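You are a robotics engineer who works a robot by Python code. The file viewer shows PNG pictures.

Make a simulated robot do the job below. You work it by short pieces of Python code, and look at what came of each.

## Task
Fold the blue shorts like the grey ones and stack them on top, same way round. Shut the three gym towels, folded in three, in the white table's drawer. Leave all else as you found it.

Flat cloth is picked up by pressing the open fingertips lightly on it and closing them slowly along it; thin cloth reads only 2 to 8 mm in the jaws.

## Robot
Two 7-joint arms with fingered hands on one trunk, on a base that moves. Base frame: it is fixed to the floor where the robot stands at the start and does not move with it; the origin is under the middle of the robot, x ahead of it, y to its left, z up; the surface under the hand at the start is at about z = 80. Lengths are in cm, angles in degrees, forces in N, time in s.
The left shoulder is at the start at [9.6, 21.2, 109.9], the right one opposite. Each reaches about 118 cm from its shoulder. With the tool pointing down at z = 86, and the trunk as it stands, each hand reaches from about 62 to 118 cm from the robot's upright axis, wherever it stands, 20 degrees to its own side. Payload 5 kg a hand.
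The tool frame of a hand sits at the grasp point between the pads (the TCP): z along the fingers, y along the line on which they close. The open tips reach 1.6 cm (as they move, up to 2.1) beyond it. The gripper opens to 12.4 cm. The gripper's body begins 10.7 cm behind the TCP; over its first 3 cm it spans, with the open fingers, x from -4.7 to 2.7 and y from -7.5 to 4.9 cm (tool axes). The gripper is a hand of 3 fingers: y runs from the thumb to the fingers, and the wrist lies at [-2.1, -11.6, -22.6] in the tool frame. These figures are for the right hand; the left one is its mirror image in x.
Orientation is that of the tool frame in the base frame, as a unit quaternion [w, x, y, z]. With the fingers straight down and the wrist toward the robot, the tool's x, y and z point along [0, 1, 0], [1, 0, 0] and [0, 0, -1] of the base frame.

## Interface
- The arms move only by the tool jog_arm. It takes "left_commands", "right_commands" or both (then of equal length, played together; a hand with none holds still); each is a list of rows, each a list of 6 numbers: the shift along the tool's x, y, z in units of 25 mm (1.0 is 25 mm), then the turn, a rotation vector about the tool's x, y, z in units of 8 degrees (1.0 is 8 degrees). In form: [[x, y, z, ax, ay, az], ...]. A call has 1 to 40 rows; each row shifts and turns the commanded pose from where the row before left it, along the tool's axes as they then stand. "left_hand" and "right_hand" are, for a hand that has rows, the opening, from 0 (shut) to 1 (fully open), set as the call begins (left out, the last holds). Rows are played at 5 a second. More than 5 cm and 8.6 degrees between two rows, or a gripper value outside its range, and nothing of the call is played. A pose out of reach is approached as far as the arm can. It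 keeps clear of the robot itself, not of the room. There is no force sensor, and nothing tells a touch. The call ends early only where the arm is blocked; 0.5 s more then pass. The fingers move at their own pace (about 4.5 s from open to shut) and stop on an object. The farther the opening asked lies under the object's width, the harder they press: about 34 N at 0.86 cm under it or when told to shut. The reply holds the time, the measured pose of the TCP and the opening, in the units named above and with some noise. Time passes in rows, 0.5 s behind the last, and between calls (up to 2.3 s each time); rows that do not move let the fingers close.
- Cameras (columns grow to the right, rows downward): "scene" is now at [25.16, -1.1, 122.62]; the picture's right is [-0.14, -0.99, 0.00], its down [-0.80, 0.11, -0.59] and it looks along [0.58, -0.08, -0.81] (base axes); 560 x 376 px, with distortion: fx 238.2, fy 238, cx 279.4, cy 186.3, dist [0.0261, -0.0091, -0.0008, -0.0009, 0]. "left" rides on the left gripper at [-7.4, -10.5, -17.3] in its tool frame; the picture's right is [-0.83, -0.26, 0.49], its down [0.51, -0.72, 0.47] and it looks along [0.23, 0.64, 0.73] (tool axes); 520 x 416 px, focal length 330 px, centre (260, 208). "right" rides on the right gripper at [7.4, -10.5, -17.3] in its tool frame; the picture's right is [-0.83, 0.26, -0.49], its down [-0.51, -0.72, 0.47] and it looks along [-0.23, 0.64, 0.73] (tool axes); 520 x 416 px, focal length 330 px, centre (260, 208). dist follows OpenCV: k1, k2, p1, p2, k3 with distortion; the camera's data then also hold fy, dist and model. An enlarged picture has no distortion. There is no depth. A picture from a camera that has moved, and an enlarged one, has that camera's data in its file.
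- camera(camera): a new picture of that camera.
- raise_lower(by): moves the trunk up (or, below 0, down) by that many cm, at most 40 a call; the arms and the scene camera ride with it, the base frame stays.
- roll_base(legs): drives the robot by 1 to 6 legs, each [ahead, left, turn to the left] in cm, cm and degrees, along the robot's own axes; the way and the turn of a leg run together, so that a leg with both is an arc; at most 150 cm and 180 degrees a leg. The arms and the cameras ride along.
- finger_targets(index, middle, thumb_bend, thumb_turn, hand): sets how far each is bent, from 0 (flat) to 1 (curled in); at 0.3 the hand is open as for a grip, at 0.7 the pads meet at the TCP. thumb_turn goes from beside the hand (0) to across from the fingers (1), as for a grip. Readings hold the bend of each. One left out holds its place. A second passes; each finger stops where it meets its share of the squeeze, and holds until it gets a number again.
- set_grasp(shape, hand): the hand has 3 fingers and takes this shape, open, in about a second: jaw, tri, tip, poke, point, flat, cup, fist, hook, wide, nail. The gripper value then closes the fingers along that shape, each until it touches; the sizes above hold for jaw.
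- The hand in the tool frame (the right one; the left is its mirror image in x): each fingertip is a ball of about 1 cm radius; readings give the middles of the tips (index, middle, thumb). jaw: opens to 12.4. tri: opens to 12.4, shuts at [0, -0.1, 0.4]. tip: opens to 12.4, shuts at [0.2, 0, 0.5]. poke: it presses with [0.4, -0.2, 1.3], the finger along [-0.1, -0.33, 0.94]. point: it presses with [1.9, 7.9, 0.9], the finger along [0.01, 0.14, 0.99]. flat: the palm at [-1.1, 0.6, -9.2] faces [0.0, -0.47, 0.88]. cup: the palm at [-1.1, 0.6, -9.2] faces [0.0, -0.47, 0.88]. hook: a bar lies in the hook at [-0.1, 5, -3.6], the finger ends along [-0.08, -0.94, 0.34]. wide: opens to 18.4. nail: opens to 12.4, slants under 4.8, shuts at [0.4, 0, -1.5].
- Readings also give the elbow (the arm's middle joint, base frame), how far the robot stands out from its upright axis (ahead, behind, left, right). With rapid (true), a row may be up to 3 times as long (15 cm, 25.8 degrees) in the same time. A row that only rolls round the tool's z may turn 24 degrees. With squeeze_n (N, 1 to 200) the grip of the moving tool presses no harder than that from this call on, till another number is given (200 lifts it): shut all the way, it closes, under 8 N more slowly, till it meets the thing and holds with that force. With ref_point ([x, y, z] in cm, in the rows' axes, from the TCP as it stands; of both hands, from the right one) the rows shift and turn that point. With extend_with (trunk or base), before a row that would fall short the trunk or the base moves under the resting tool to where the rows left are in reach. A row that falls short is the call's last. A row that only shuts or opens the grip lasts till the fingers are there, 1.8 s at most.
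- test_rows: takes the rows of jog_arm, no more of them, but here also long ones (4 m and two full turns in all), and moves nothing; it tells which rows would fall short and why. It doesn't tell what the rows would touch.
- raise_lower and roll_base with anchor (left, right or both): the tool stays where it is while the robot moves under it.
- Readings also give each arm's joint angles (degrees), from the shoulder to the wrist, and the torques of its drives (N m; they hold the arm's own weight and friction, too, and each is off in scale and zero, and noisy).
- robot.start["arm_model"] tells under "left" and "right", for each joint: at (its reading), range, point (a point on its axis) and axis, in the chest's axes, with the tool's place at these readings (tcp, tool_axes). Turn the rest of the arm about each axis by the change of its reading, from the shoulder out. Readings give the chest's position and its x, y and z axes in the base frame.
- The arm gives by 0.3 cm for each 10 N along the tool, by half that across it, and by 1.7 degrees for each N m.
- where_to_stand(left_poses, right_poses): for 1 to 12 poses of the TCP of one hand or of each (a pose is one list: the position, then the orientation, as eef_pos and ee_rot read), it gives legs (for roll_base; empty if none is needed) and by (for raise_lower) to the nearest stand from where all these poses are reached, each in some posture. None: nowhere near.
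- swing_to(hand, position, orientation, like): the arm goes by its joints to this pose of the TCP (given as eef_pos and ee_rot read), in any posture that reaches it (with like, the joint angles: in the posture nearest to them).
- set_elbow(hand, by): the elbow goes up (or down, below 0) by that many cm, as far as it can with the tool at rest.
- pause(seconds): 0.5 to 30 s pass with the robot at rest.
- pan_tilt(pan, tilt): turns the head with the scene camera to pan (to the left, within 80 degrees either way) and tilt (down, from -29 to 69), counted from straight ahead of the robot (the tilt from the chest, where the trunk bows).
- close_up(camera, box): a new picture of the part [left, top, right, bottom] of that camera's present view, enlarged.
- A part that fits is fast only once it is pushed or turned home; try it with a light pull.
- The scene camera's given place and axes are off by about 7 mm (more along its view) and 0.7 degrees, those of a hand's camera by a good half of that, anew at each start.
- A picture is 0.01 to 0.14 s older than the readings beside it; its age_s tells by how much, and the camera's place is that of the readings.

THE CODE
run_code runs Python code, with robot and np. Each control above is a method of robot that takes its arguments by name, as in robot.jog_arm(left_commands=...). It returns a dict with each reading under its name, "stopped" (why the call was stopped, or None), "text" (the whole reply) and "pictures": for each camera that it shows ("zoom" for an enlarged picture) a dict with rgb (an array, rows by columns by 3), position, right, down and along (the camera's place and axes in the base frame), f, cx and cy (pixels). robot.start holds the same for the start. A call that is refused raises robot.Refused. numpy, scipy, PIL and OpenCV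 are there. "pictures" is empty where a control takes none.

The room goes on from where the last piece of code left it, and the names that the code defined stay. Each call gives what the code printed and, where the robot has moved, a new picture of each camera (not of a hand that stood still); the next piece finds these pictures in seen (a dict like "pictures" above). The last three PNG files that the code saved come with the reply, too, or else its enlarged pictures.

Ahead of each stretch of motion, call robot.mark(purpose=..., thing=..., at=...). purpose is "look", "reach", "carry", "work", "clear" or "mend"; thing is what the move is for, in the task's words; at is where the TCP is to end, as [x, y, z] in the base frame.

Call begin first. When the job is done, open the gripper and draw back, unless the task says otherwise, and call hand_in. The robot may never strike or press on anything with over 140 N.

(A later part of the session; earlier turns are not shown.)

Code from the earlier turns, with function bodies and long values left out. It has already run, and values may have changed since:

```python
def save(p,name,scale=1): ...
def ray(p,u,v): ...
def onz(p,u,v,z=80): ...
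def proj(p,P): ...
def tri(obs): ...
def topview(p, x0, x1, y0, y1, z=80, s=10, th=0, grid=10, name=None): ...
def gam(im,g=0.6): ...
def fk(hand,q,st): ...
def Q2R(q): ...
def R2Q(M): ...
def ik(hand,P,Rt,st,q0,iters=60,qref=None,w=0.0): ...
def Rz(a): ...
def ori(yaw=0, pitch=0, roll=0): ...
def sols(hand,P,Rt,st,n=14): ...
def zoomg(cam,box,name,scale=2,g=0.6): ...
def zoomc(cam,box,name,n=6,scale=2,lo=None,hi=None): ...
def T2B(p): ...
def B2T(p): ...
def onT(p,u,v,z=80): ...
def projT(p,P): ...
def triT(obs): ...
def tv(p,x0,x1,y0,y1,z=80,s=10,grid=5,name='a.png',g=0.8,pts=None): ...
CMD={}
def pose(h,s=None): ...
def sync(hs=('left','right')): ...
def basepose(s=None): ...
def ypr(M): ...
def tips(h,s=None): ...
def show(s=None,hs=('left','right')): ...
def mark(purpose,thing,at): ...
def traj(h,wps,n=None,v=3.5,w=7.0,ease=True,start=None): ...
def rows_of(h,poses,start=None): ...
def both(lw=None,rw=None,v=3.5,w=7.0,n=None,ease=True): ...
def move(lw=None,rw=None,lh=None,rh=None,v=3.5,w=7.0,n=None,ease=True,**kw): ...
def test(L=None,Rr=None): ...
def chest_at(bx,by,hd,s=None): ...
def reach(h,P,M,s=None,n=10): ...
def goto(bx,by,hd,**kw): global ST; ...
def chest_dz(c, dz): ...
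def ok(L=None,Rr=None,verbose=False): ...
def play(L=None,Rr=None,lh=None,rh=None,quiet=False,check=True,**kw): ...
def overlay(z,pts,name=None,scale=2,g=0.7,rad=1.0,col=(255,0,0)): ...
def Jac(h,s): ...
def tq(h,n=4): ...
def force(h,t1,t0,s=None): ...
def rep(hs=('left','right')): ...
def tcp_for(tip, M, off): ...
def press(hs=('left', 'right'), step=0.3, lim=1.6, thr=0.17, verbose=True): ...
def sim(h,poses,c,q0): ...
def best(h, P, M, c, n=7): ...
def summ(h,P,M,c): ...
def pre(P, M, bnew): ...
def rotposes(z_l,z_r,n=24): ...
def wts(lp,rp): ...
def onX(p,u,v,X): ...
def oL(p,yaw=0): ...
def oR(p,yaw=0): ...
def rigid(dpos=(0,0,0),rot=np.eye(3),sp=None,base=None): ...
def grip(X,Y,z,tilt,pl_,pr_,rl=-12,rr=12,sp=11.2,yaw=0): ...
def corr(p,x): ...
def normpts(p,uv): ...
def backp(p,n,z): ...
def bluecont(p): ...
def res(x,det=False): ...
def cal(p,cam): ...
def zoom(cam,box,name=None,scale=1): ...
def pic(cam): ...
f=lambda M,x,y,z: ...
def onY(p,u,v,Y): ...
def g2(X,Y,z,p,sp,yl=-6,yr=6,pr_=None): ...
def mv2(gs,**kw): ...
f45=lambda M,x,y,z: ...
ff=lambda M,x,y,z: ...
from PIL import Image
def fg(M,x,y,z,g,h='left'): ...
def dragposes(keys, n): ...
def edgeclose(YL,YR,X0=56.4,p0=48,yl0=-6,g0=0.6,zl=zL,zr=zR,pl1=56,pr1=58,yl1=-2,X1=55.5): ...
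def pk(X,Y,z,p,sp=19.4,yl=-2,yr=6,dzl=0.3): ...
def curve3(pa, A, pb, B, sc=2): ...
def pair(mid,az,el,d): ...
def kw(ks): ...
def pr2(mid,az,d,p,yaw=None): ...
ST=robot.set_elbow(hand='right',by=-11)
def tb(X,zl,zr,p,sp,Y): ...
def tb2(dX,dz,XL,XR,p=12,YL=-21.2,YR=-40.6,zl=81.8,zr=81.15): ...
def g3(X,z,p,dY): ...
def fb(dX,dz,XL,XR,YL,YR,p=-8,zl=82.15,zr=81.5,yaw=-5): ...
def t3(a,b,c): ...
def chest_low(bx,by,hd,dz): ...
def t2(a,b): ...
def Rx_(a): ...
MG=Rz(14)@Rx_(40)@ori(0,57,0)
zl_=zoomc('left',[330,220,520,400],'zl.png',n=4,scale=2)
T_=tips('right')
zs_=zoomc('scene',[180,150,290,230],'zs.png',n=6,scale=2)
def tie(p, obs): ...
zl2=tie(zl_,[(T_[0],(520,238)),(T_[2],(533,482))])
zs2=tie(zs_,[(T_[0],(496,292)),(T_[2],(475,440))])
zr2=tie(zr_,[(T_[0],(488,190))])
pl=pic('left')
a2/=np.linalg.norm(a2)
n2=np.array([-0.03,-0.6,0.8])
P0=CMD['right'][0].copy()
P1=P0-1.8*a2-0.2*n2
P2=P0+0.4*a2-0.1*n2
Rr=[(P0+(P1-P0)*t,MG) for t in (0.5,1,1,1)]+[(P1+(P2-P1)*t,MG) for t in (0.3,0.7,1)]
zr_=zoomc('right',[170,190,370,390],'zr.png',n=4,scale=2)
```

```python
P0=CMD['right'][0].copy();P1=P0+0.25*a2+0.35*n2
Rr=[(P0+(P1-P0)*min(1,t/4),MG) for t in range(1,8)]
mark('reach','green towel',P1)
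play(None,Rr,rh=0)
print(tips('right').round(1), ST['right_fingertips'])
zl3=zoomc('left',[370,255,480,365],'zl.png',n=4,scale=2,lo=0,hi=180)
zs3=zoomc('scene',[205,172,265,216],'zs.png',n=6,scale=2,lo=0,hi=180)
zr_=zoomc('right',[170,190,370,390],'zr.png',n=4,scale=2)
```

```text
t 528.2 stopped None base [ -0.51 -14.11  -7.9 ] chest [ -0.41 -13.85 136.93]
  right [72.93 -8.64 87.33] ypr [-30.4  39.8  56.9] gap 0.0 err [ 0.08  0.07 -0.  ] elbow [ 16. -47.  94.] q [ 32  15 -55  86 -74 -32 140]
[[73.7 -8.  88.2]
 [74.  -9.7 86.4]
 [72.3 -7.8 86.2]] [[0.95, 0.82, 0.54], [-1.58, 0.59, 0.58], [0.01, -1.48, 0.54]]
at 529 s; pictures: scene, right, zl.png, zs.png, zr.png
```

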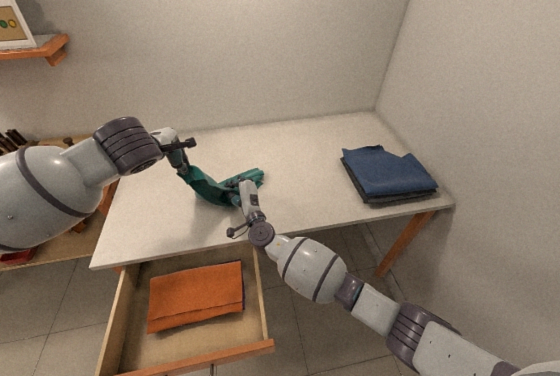

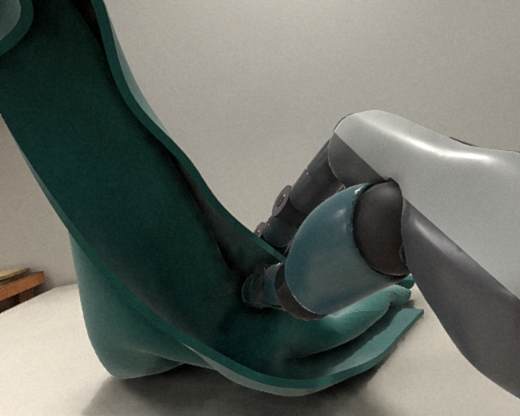

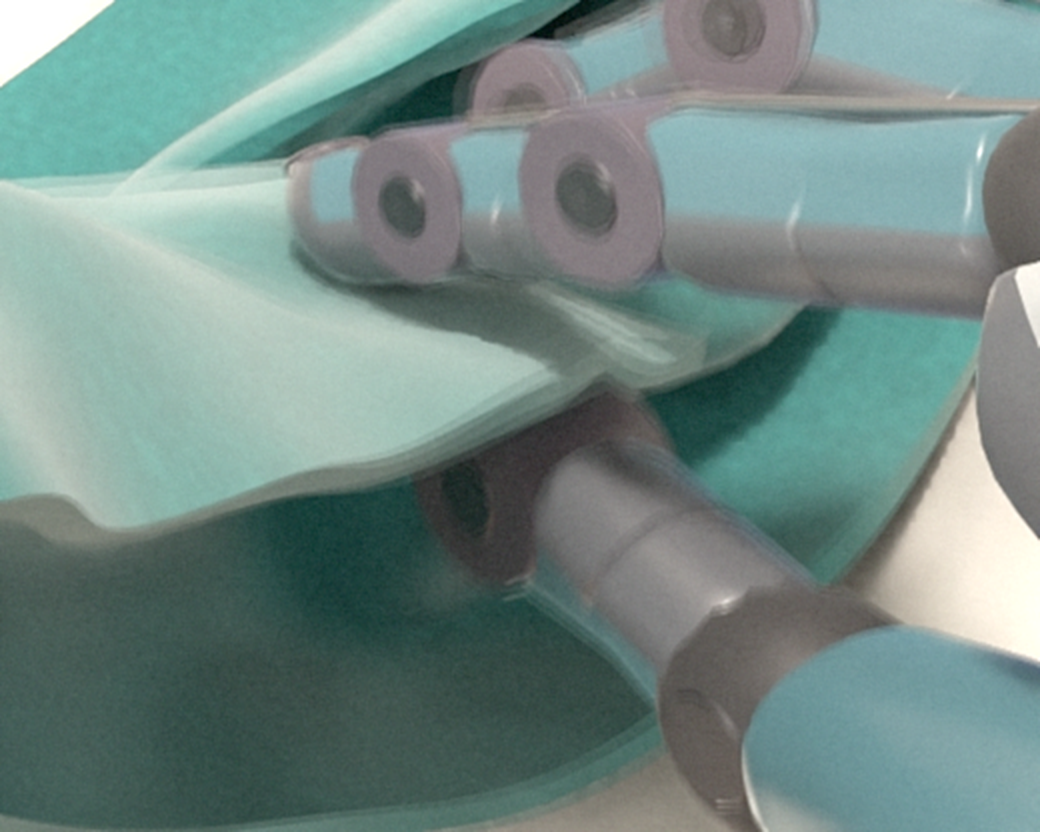

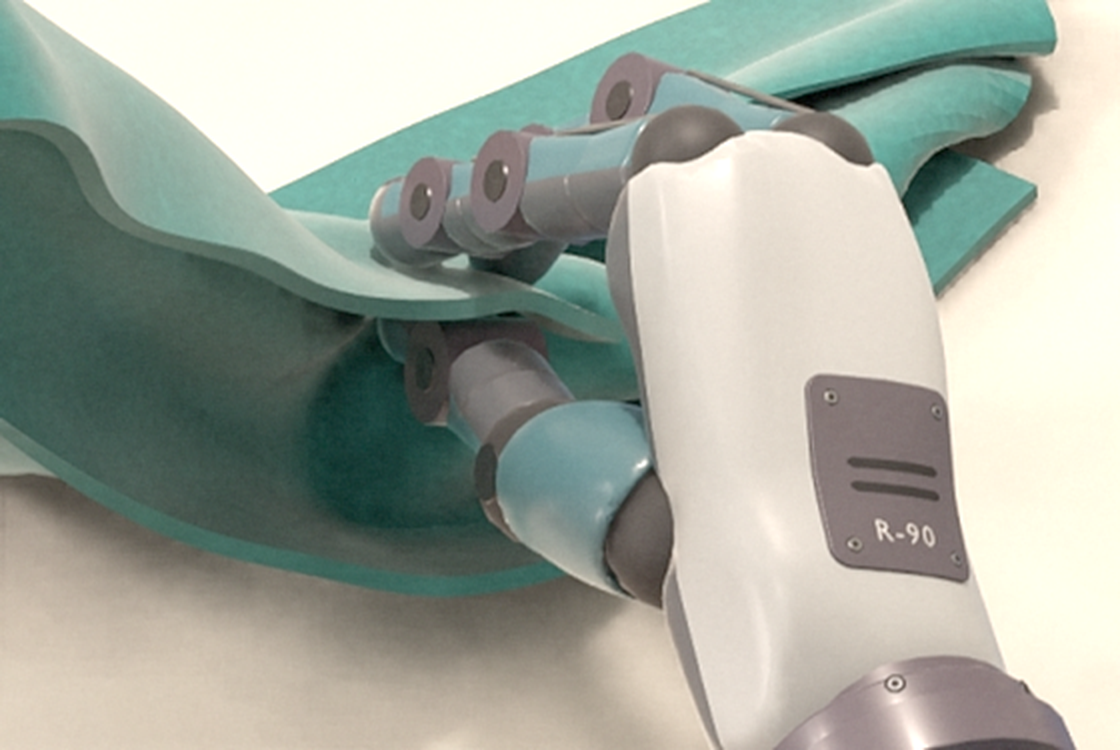

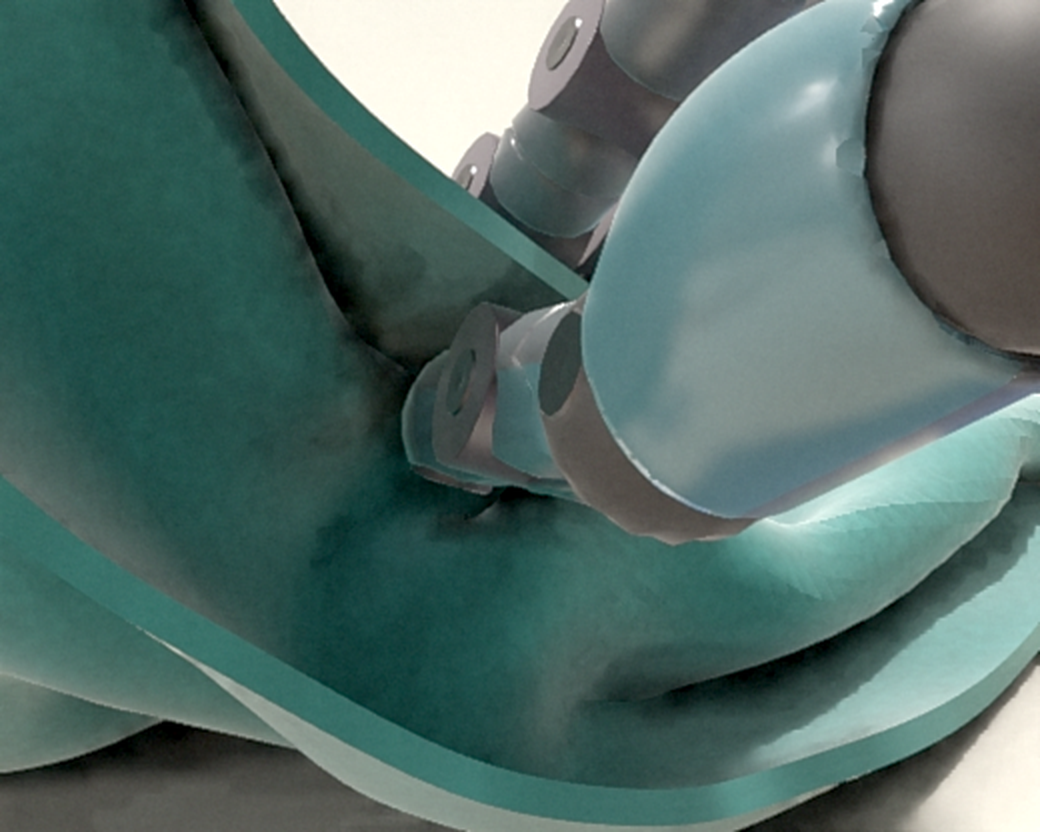

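```python
k1=(([72,-2,112],ori(4,18,-4)),([75,-17.5,99.5],Rz(14)@Rx_(25)@ori(0,42,0)))
k2=(([80,-9,124],ori(-2,27,0)),([81,-31,120.5],Rz(9)@Rx_(6)@ori(0,35,0)))
k3=g2(91,-30.4,133,35,23.4)
L,Rr=both([k[0] for k in (k1,k2,k3)],[k[1] for k in (k1,k2,k3)],3.0,6.0,None,True)
print(len(L),[round(float(np.linalg.norm(a[0]-b[0])),1) for a,b in zip(L,Rr)])
print(ok(L,Rr))
o=sim('right',Rr,ST,[32,15,-55,86,-74,-32,140])
for i in range(0,len(o),3): print(o[i][0].round(),round(o[i][1],2),o[i][2][3].round())
print(o[-1][0].round())
o=sim('left',L,ST,[56,58,-53,126,27,-82,77])
for i in range(0,len(o),3): print(o[i][0].round(),round(o[i][1],2),o[i][2][3].round())
```

```text
24 [21.9, 21.7, 21.4, 21.1, 20.8, 20.6, 20.5, 20.4, 20.4, 20.4, 20.4, 20.4, 20.4, 20.5, 20.7, 21.0, 21.3, 21.6, 22.0, 22.4, 22.8, 23.1, 23.3, 23.4]
True
[ 32.  15. -55.  87. -73. -32. 138.] 0.01 [ 16. -47.  94.]
[ 38.  23. -58.  95. -48. -32. 117.] 0.0 [ 19. -54.  97.]
[ 54.  34. -68. 104. -18. -37.  98.] 0.0 [ 25. -63. 108.]
[ 66.  39. -72. 108.  -3. -42.  89.] 0.0 [ 28. -67. 115.]
[ 77.  43. -75. 109.  11. -46.  80.] 0.0 [ 29. -69. 123.]
[ 88.  45. -78. 106.  23. -47.  70.] 0.0 [ 30. -71. 129.]
[ 94.  45. -79.  99.  32. -45.  62.] 0.0 [ 30. -71. 133.]
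[100.  43. -80.  90.  40. -42.  53.] 0.0 [ 31. -70. 137.]
[101.  43. -81.  87.  42. -41.  50.]
[ 57.  57. -53. 126.  27. -82.  77.] 0.01 [ 32.  42. 119.]
[ 60.  55. -53. 124.  25. -82.  73.] 0.0 [ 34.  41. 119.]
[ 65.  51. -54. 122.  23. -83.  68.] 0.0 [ 37.  38. 119.]
[ 70.  47. -54. 118.  22. -84.  65.] 0.0 [ 40.  35. 121.]
[ 74.  43. -55. 114.  21. -83.  61.] 0.0 [ 43.  32. 122.]
[ 78.  38. -55. 109.  20. -81.  59.] 0.0 [ 45.  29. 124.]
[ 82.  34. -56. 102.  19. -78.  57.] 0.0 [ 47.  25. 125.]
[ 84.  29. -57.  95.  17. -74.  55.] 0.02 [ 49.  22. 126.]
at 529 s; pictures: scene
```

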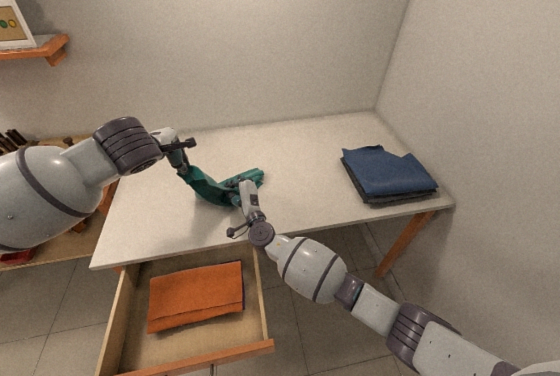

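```python
mark('carry','green towel',[91,-30.4,133])
play(L,Rr)
ps=pic('scene');Image.fromarray(gam(ps['rgb'],0.8)).resize((1120,752),Image.LANCZOS).save('s.png')
```

```text
t 534.8 stopped None base [ -0.51 -14.11  -7.9 ] chest [ -0.41 -13.86 136.9 ]
  left [ 90.99 -18.74 133.18] ypr [-6.  35.3  0.2] gap 0.0 err [-0.01 -0.04 -0.07] elbow [ 49.  21. 127.] q [ 85  29 -57  94  17 -72  55]
  right [ 91.16 -42.1  132.65] ypr [ 5.9 34.9  0.4] gap 0.0 err [ 0.16  0.   -0.1 ] elbow [ 32. -70. 138.] q [102  42 -82  87  42 -40  51]
at 535 s; pictures: scene, right, left, s.png
```

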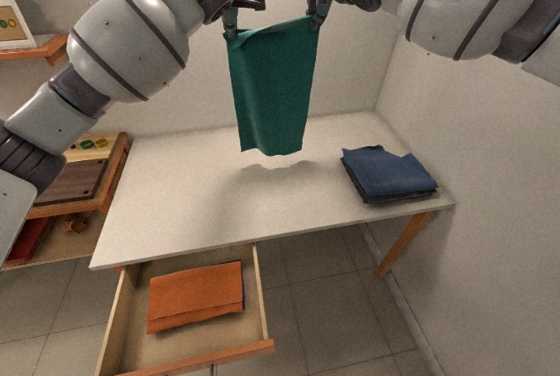

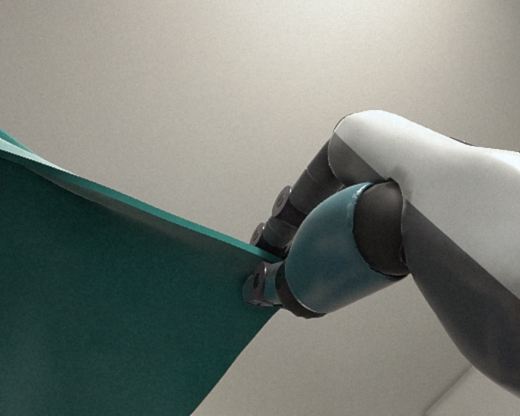

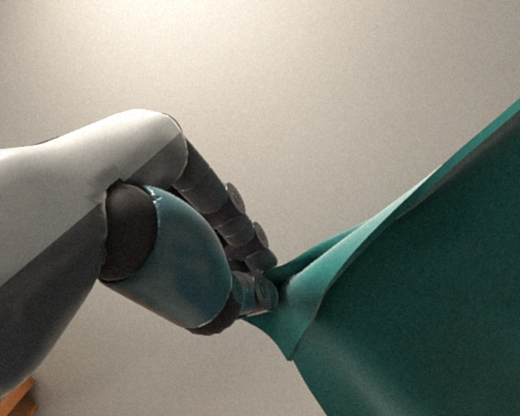

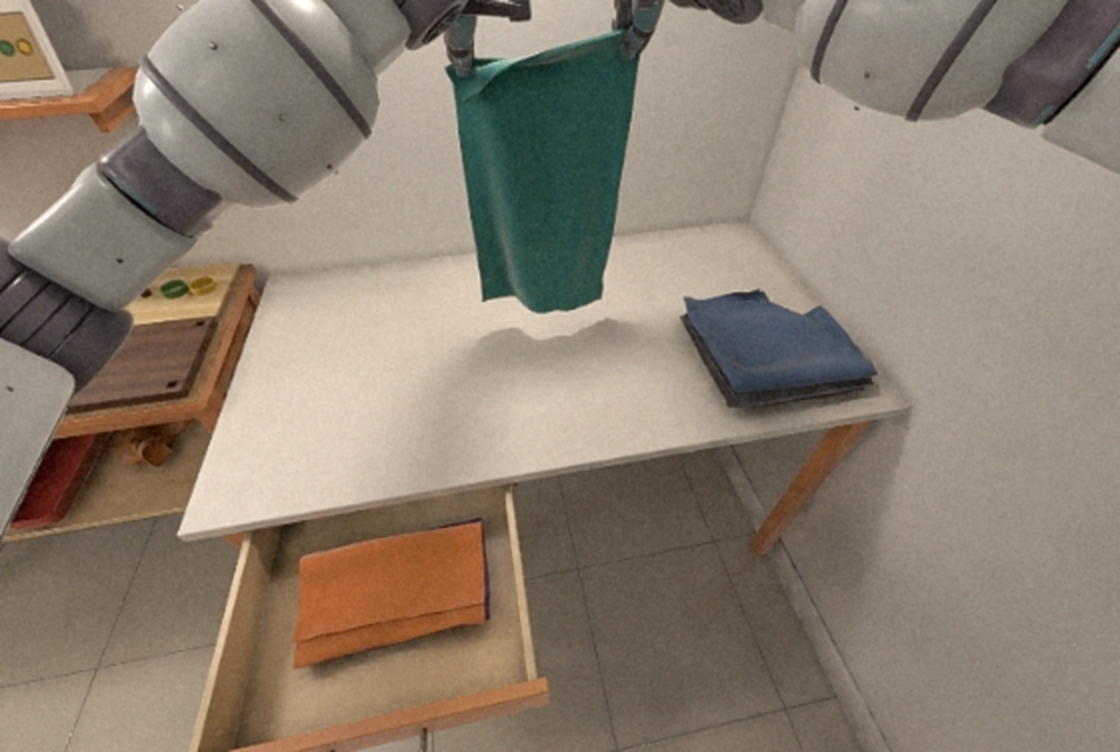

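```python
ps=pic('scene')
zs_=zoomc('scene',[200,0,360,180],'zs.png',n=6,scale=2)
zb_=zoomc('scene',[225,125,325,185],'zb.png',n=6,scale=2)
for X in (89,91.5,94):
    print(X,[onX(ps,u/2,v/2,X).round(1) for u,v in ((483,301),(513,296),(535,311),(575,308),(602,297))])
print([onX(ps,u/2,v/2,90.5).round(1) for u,v in ((447,68),(462,101),(638,55),(620,30))])
print([onT(ps,u/2,v/2).round(1) for u,v in ((480,340),(510,328),(540,338),(610,320))])
```

```text
89 [array([ 89. , -15.8,  91.8]), array([ 89. , -21.9,  92. ]), array([ 89. , -26.1,  87.3]), array([ 89. , -34.7,  86.6]), array([ 89. , -40.6,  88.6])]
91.5 [array([ 91.5, -15.8,  89.8]), array([ 91.5, -22. ,  90. ]), array([ 91.5, -26.4,  85.2]), array([ 91.5, -35.3,  84.4]), array([ 91.5, -41.4,  86.5])]
94 [array([ 94. , -15.7,  87.8]), array([ 94. , -22.2,  88.1]), array([ 94. , -26.7,  83. ]), array([ 94. , -35.9,  82.3]), array([ 94. , -42.2,  84.4])]
[array([ 90.5, -16.2, 131.8]), array([ 90.5, -17.6, 127.5]), array([ 90.5, -44. , 131.6]), array([ 90.5, -40.9, 134.8])]
[array([ 90.5, -13.7,  80. ]), array([ 93. , -20.7,  80. ]), array([ 88.3, -26.8,  80. ]), array([ 90.8, -43.4,  80. ])]
at 539 s; pictures: zs.png, zb.png
```

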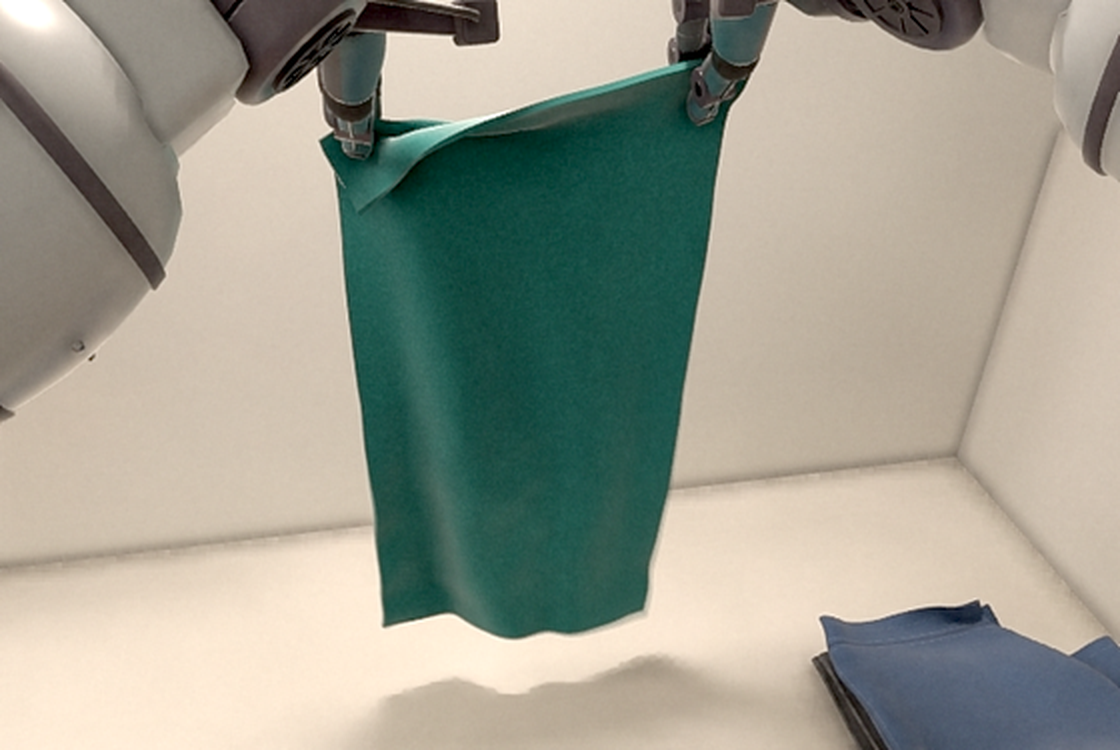

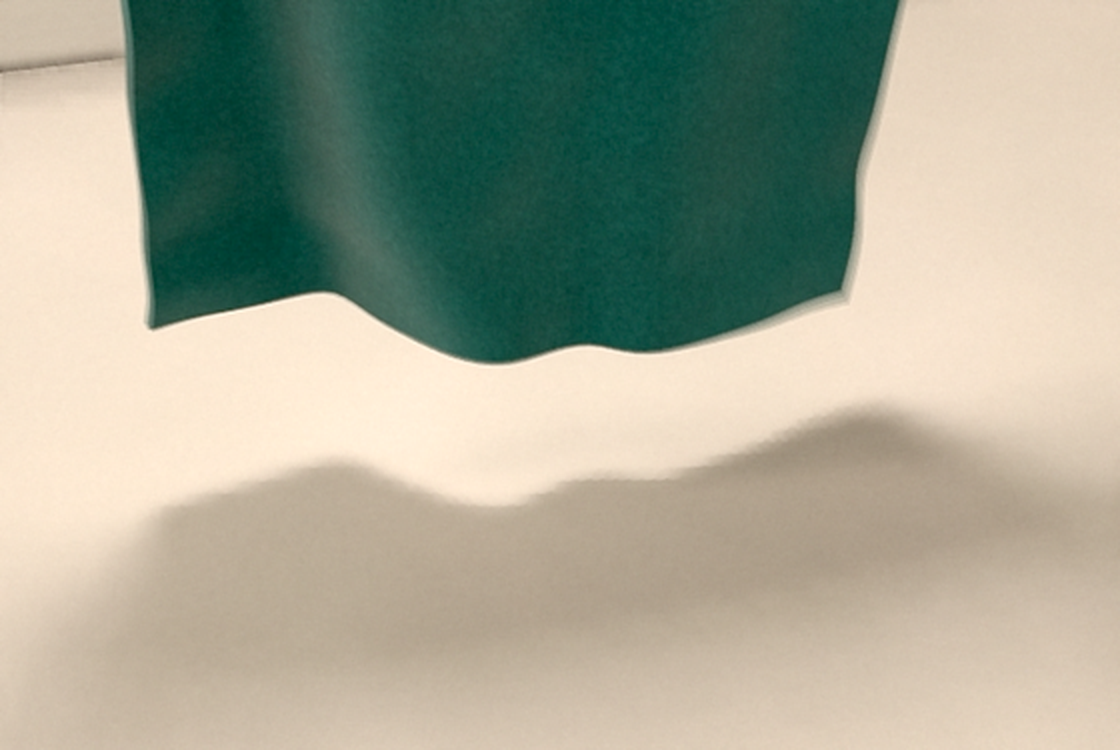

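```python
def g4_(X,z,p,dX,dz,sp=24.3,Y=-30.4,pr_=None):
    # X,z,p: left hand; the right one is offset by dX,dz (its side of the towel is longer)
    return ([X,Y+sp/2,z+0.25],ori(-6,p,0)),([X+dX,Y-sp/2,z+dz-0.25],ori(6,p if pr_ is None else pr_,0))
t0={h:np.array(ST[h+'_joint torques']) for h in ('left','right')}
mark('work','green towel',[93.5,-30.4,128])
mv2([g4_(93.5,127,34,-0.3,2.4)],v=1.5)
for h in ('left','right'): print(force(h,ST[h+'_joint torques'],t0[h]).round(1))
ps=pic('scene')
zs_=zoomc('scene',[200,0,360,180],'zs.png',n=4,scale=2)
zb_=zoomc('scene',[225,125,325,185],'zb.png',n=4,scale=2)
```

```text
t 540.6 stopped None base [ -0.51 -14.11  -7.9 ] chest [ -0.36 -13.85 136.9 ]
  left [ 93.49 -18.45 127.21] ypr [-6.1 34.2  0.1] gap 0.0 err [-0.01 -0.2  -0.04] elbow [ 49.  21. 124.] q [ 82  28 -59  90  15 -68  56]
  right [ 93.35 -42.35 128.92] ypr [ 6.1 33.7  0.1] gap 0.0 err [ 0.15  0.2  -0.23] elbow [ 33. -68. 136.] q [100  40 -83  82  42 -38  50]
[ 3.4 -5.   0.5]
[ 3.8  2.9 -1.5]
at 542 s; pictures: scene, right, left, zs.png, zb.png
```

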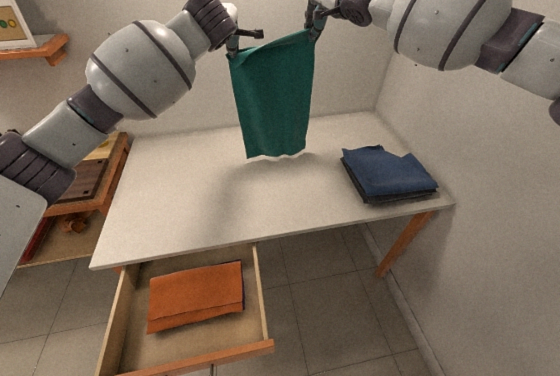

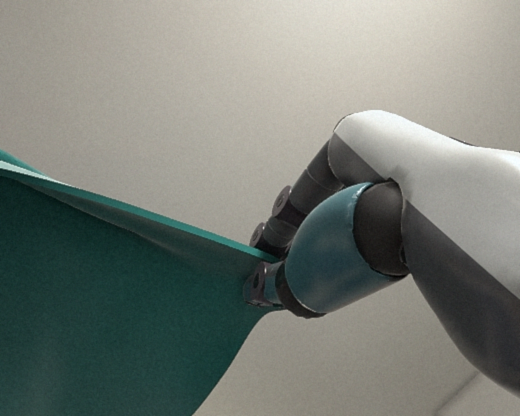

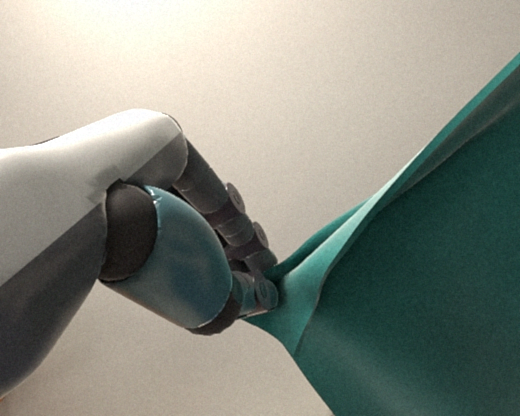

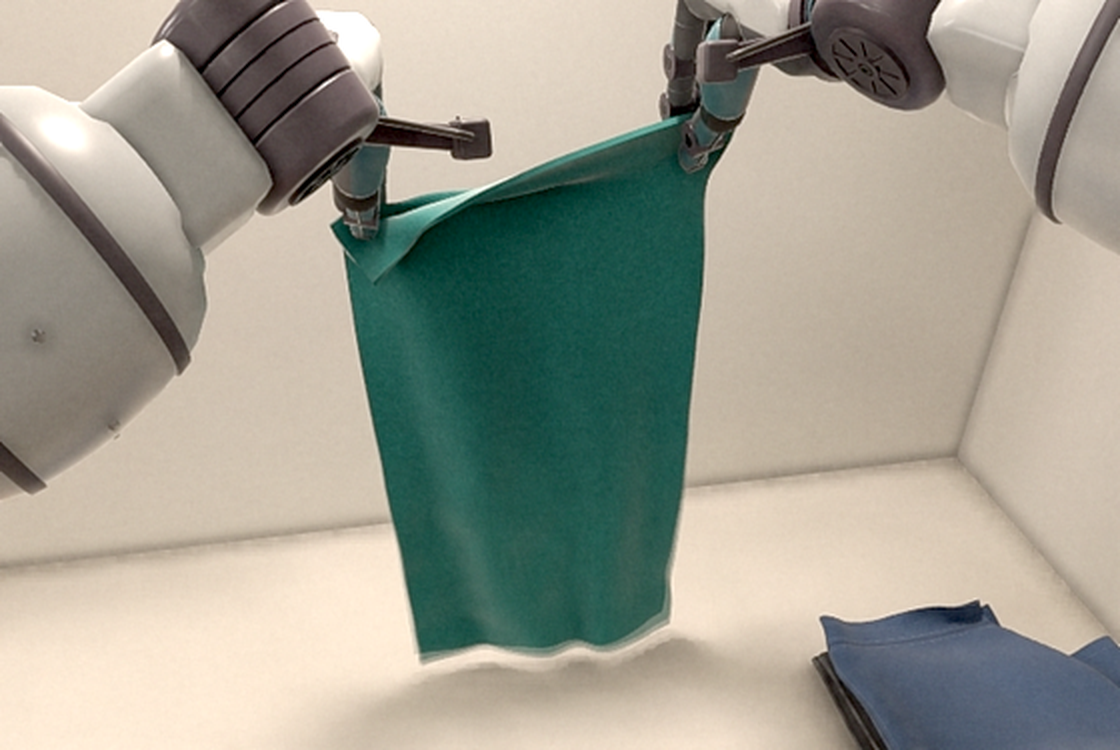

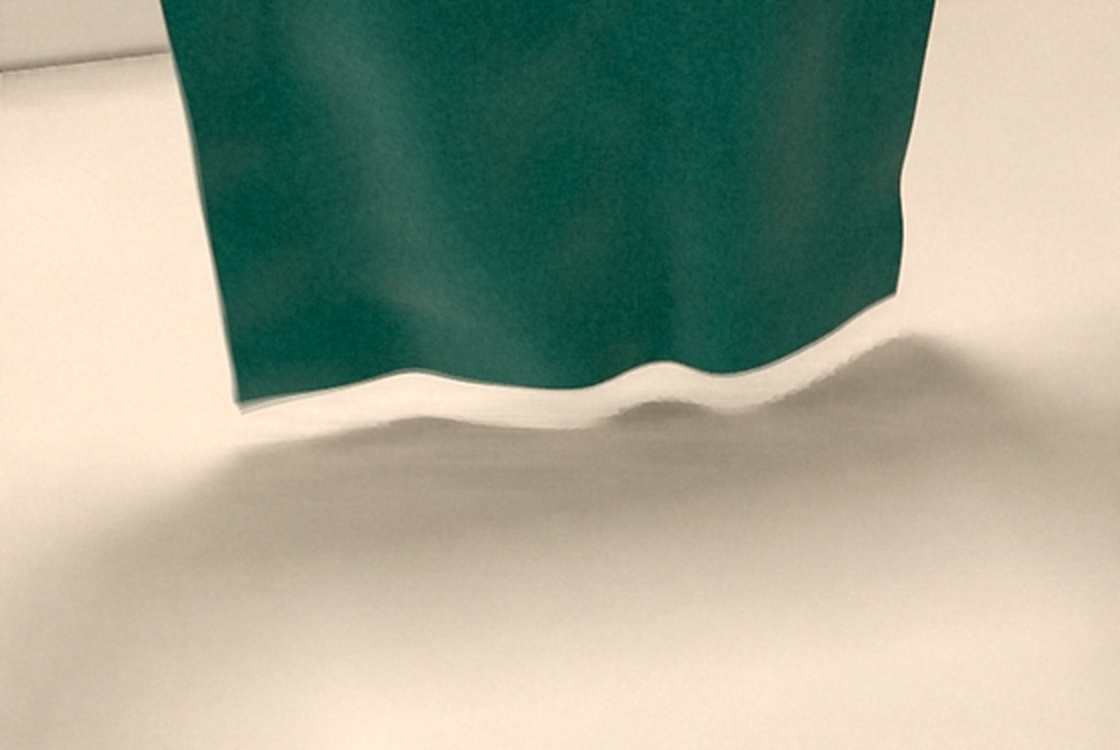

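```python
print([onX(zb_,u/2,v/2,93.5).round(1) for u,v in ((241,405),(410,372),(570,388),(730,374),(897,293))])
gs=[g4_(92.5,124,33,-0.4,2.3,24.0,-30.6),g4_(86.5,118,29,-0.9,2.0,24.0,-31),g4_(69.5,103.3,20,-1.6,1.3,24.0,-31.4),g4_(55,93.5,10,-2.1,0.6,24.0,-31.5)]
L,Rr=both([a for a,b in gs],[b for a,b in gs],2.6,6.0,None,True);print(len(L),ok(L,Rr))
o=sim('right',Rr,ST,[100,40,-83,82,42,-38,50])
for i in list(range(0,len(o),4))+[len(o)-1]: print(o[i][0].round(),round(o[i][1],2),o[i][2][3].round())
o=sim('left',L,ST,[82,28,-59,90,15,-68,56])
for i in list(range(0,len(o),4))+[len(o)-1]: print(o[i][0].round(),round(o[i][1],2),o[i][2][3].round())
```

```text
[array([ 93.5, -17.4,  83.9]), array([ 93.5, -24.1,  84.4]), array([ 93.5, -30.5,  82.4]), array([ 93.5, -37.1,  81.9]), array([ 93.5, -43.9,  84.9])]
24 True
[ 99.  41. -83.  83.  41. -38.  50.] 0.01 [ 33. -69. 136.]
[ 95.  45. -83.  90.  38. -40.  54.] 0.0 [ 30. -71. 134.]
[ 91.  52. -84. 102.  33. -43.  60.] 0.0 [ 26. -74. 131.]
[ 85.  57. -86. 112.  28. -46.  64.] 0.0 [ 21. -77. 129.]
[ 80.  63. -88. 120.  24. -48.  68.] 0.0 [ 16. -79. 128.]
[ 75.  67. -91. 126.  20. -50.  71.] 0.0 [ 12. -80. 127.]
[ 73.  68. -92. 128.  19. -51.  72.] 0.0 [ 11. -80. 127.]
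[ 82.  29. -59.  90.  15. -67.  56.] 0.0 [ 49.  21. 124.]
[ 77.  30. -60.  95.  14. -71.  59.] 0.0 [ 47.  22. 121.]
[ 71.  32. -62. 105.  12. -77.  63.] 0.0 [ 45.  24. 118.]
[ 65.  34. -64. 113.  10. -82.  68.] 0.0 [ 42.  26. 114.]
[ 60.  35. -67. 120.   8. -87.  71.] 0.0 [ 40.  27. 111.]
[ 54.  36. -70. 125.   6. -91.  75.] 0.0 [ 37.  28. 108.]
[ 52.  35. -71. 127.   6. -93.  76.] 0.0 [ 36.  28. 107.]
at 544 s; pictures: scene
```

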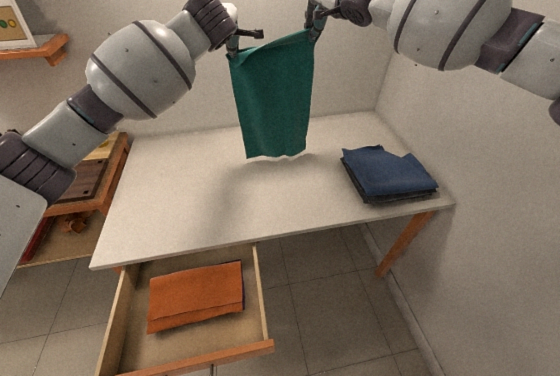

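```python
gs=[g4_(92.5,123.6,33,-0.4,2.3,24.0),g4_(86.5,117.8,29,-0.9,2.0,24.0),g4_(69.5,103.3,20,-1.6,1.3,24.0),g4_(55,93.5,10,-2.1,0.6,24.0)]
mark('work','green towel',[55,-30.4,93.5])
mv2(gs,v=2.6,w=6)
ps=pic('scene')
zs_=zoomc('scene',[195,130,375,290],'zs.png',n=4,scale=2)
tv([zs_],48,104,-58,-4,z=80.4,s=14,name='a.png');
```

```text
t 548.8 stopped None base [ -0.51 -14.11  -7.9 ] chest [ -0.41 -13.87 136.92]
  left [ 54.97 -18.48  93.59] ypr [-5.9 10.4 -0.1] gap 0.0 err [-0.03 -0.08 -0.16] elbow [ 35.  29. 107.] q [ 51  37 -70 127   5 -92  76]
  right [ 52.91 -42.35  93.88] ypr [ 5.7 10.2  0.1] gap 0.0 err [0.01 0.05 0.03] elbow [ 12. -80. 126.] q [ 72  67 -91 128  18 -52  73]
at 549 s; pictures: scene, right, left, zs.png, a.png
```

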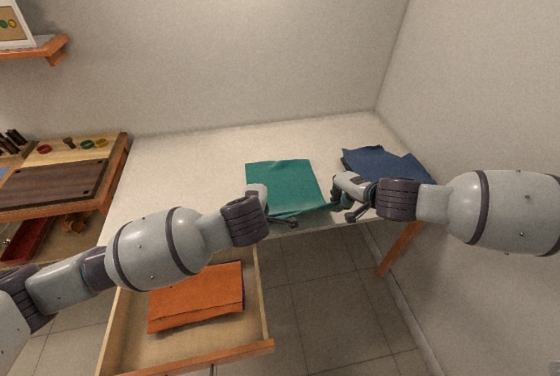

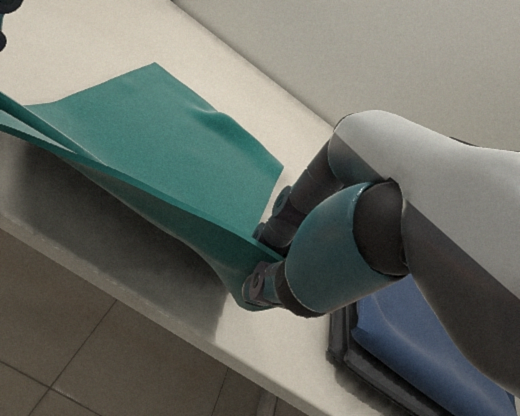

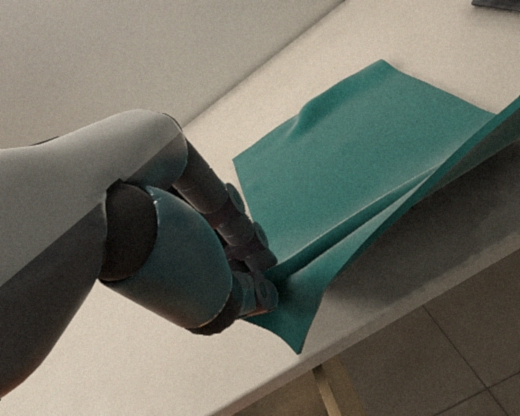

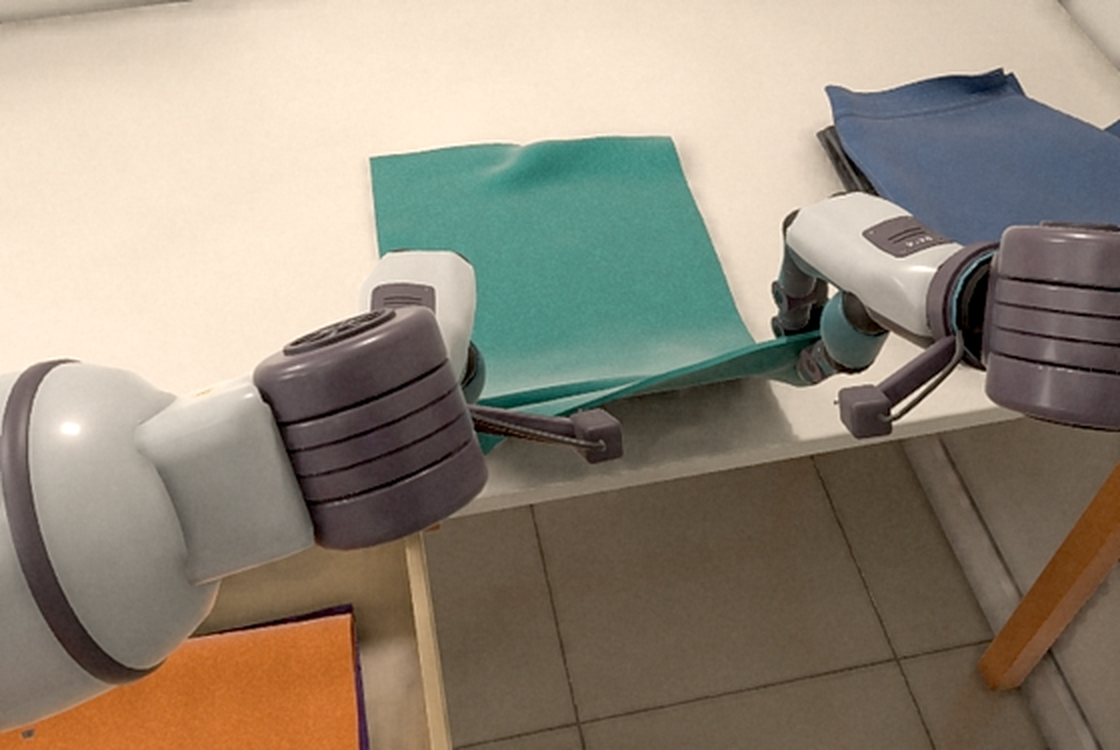

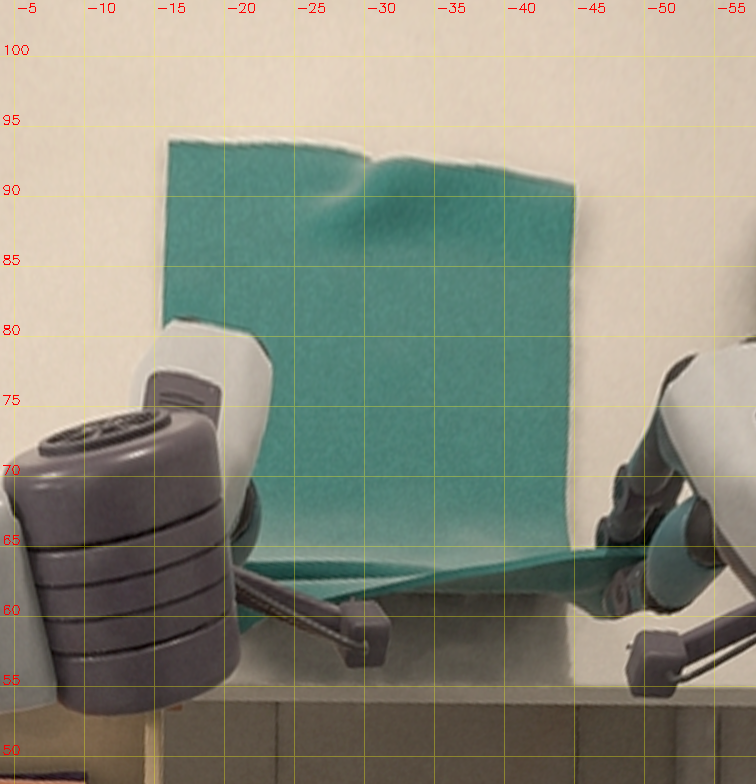

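```python
zr_=zoomc('right',[120,40,320,240],'zr.png',n=4,scale=2)
zl_=zoomc('left',[220,30,440,230],'zl.png',n=4,scale=2)
zs_=zoomc('scene',[238,148,322,204],'zs.png',n=6,scale=2)
```

```text
at 549 s; pictures: zr.png, zl.png, zs.png
```

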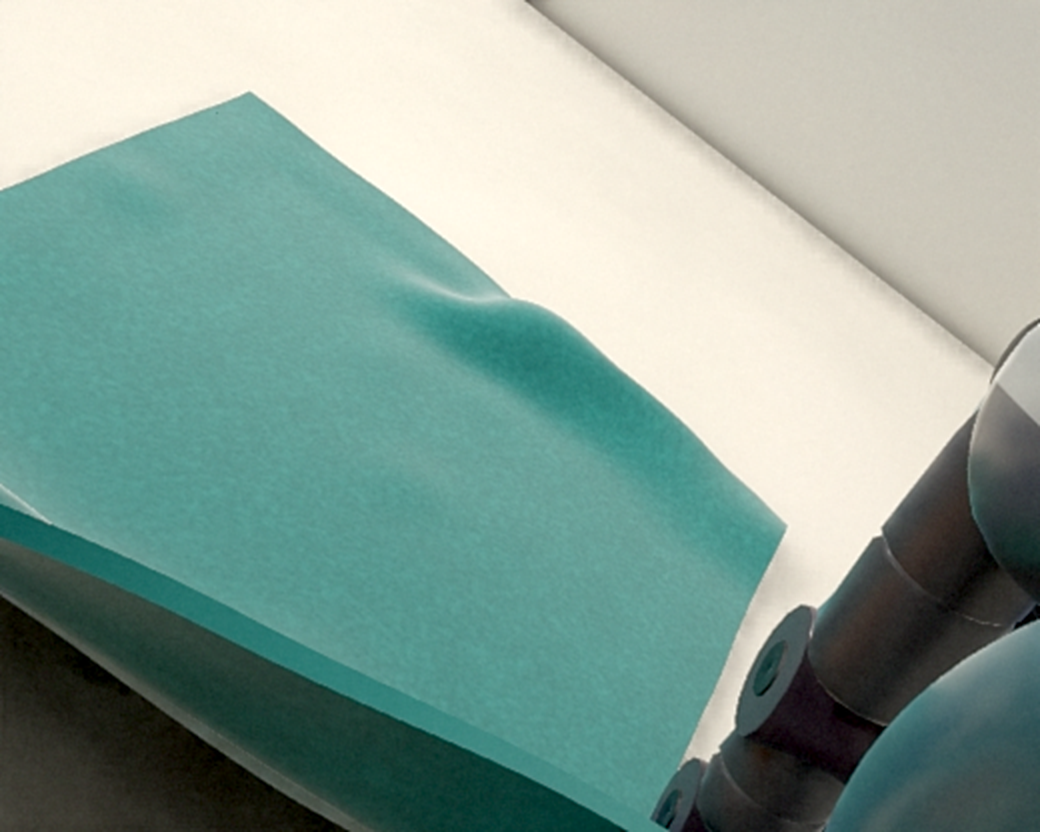

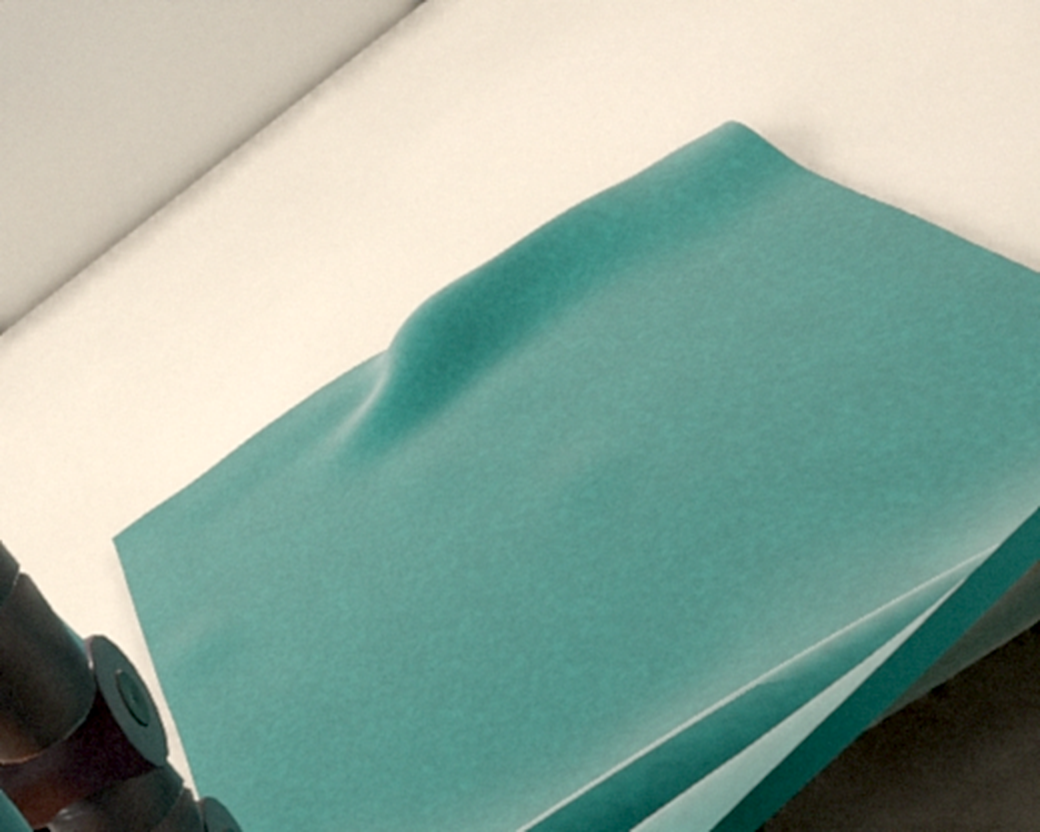

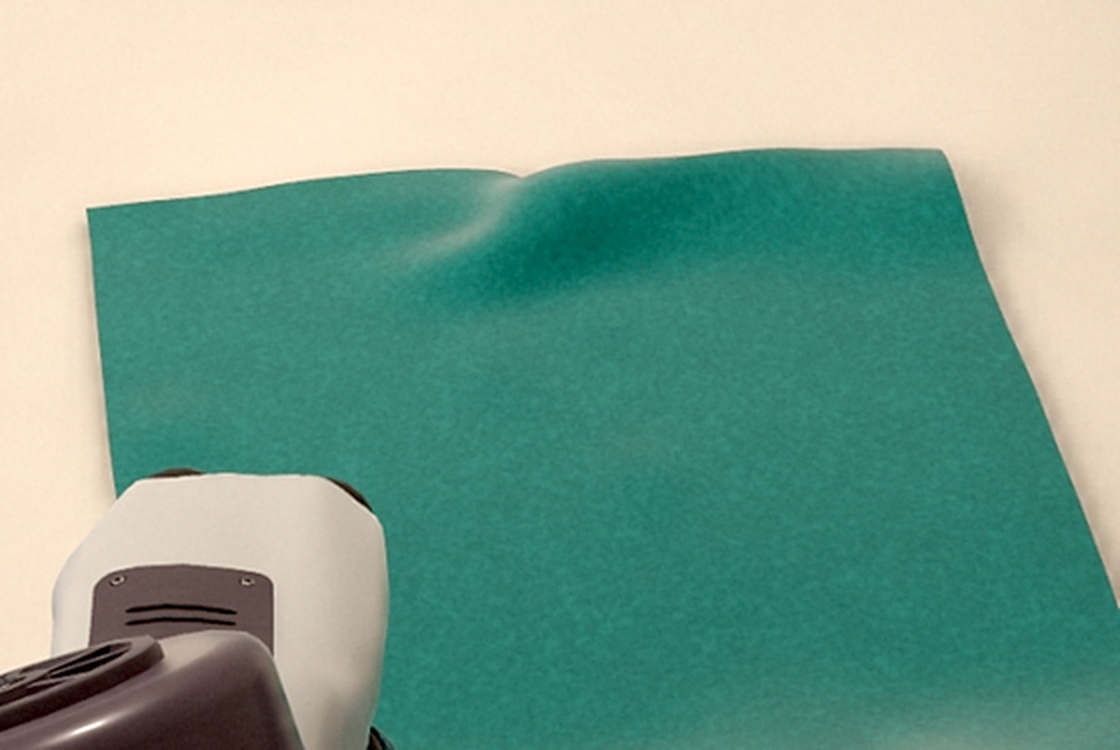

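```python
mark('mend','green towel',[50,-30.4,93])
mv2([g4_(50.2,93,12,-2.6,0.4,24.0)],v=1.3)
zl_=zoomc('left',[220,10,460,250],'zl.png',n=3,scale=2)
zs_=zoomc('scene',[195,130,375,290],'zs.png',n=4,scale=2)
tv([zs_],48,104,-58,-4,z=80.4,s=14,name='a.png');
```

```text
t 550.5 stopped None base [ -0.51 -14.11  -7.9 ] chest [ -0.41 -13.86 136.92]
  left [ 50.2  -18.42  93.1 ] ypr [-5.8 11.9 -0.2] gap 0.0 err [ 0.   -0.02 -0.15] elbow [ 33.  29. 105.] q [ 48  37 -73 132  -1 -96  78]
  right [ 47.64 -42.31  93.17] ypr [ 5.7 11.9 -0. ] gap 0.0 err [0.04 0.09 0.02] elbow [  8. -81. 126.] q [ 67  71 -91 134   9 -53  77]
at 551 s; pictures: scene, right, left, zl.png, zs.png, a.png
```

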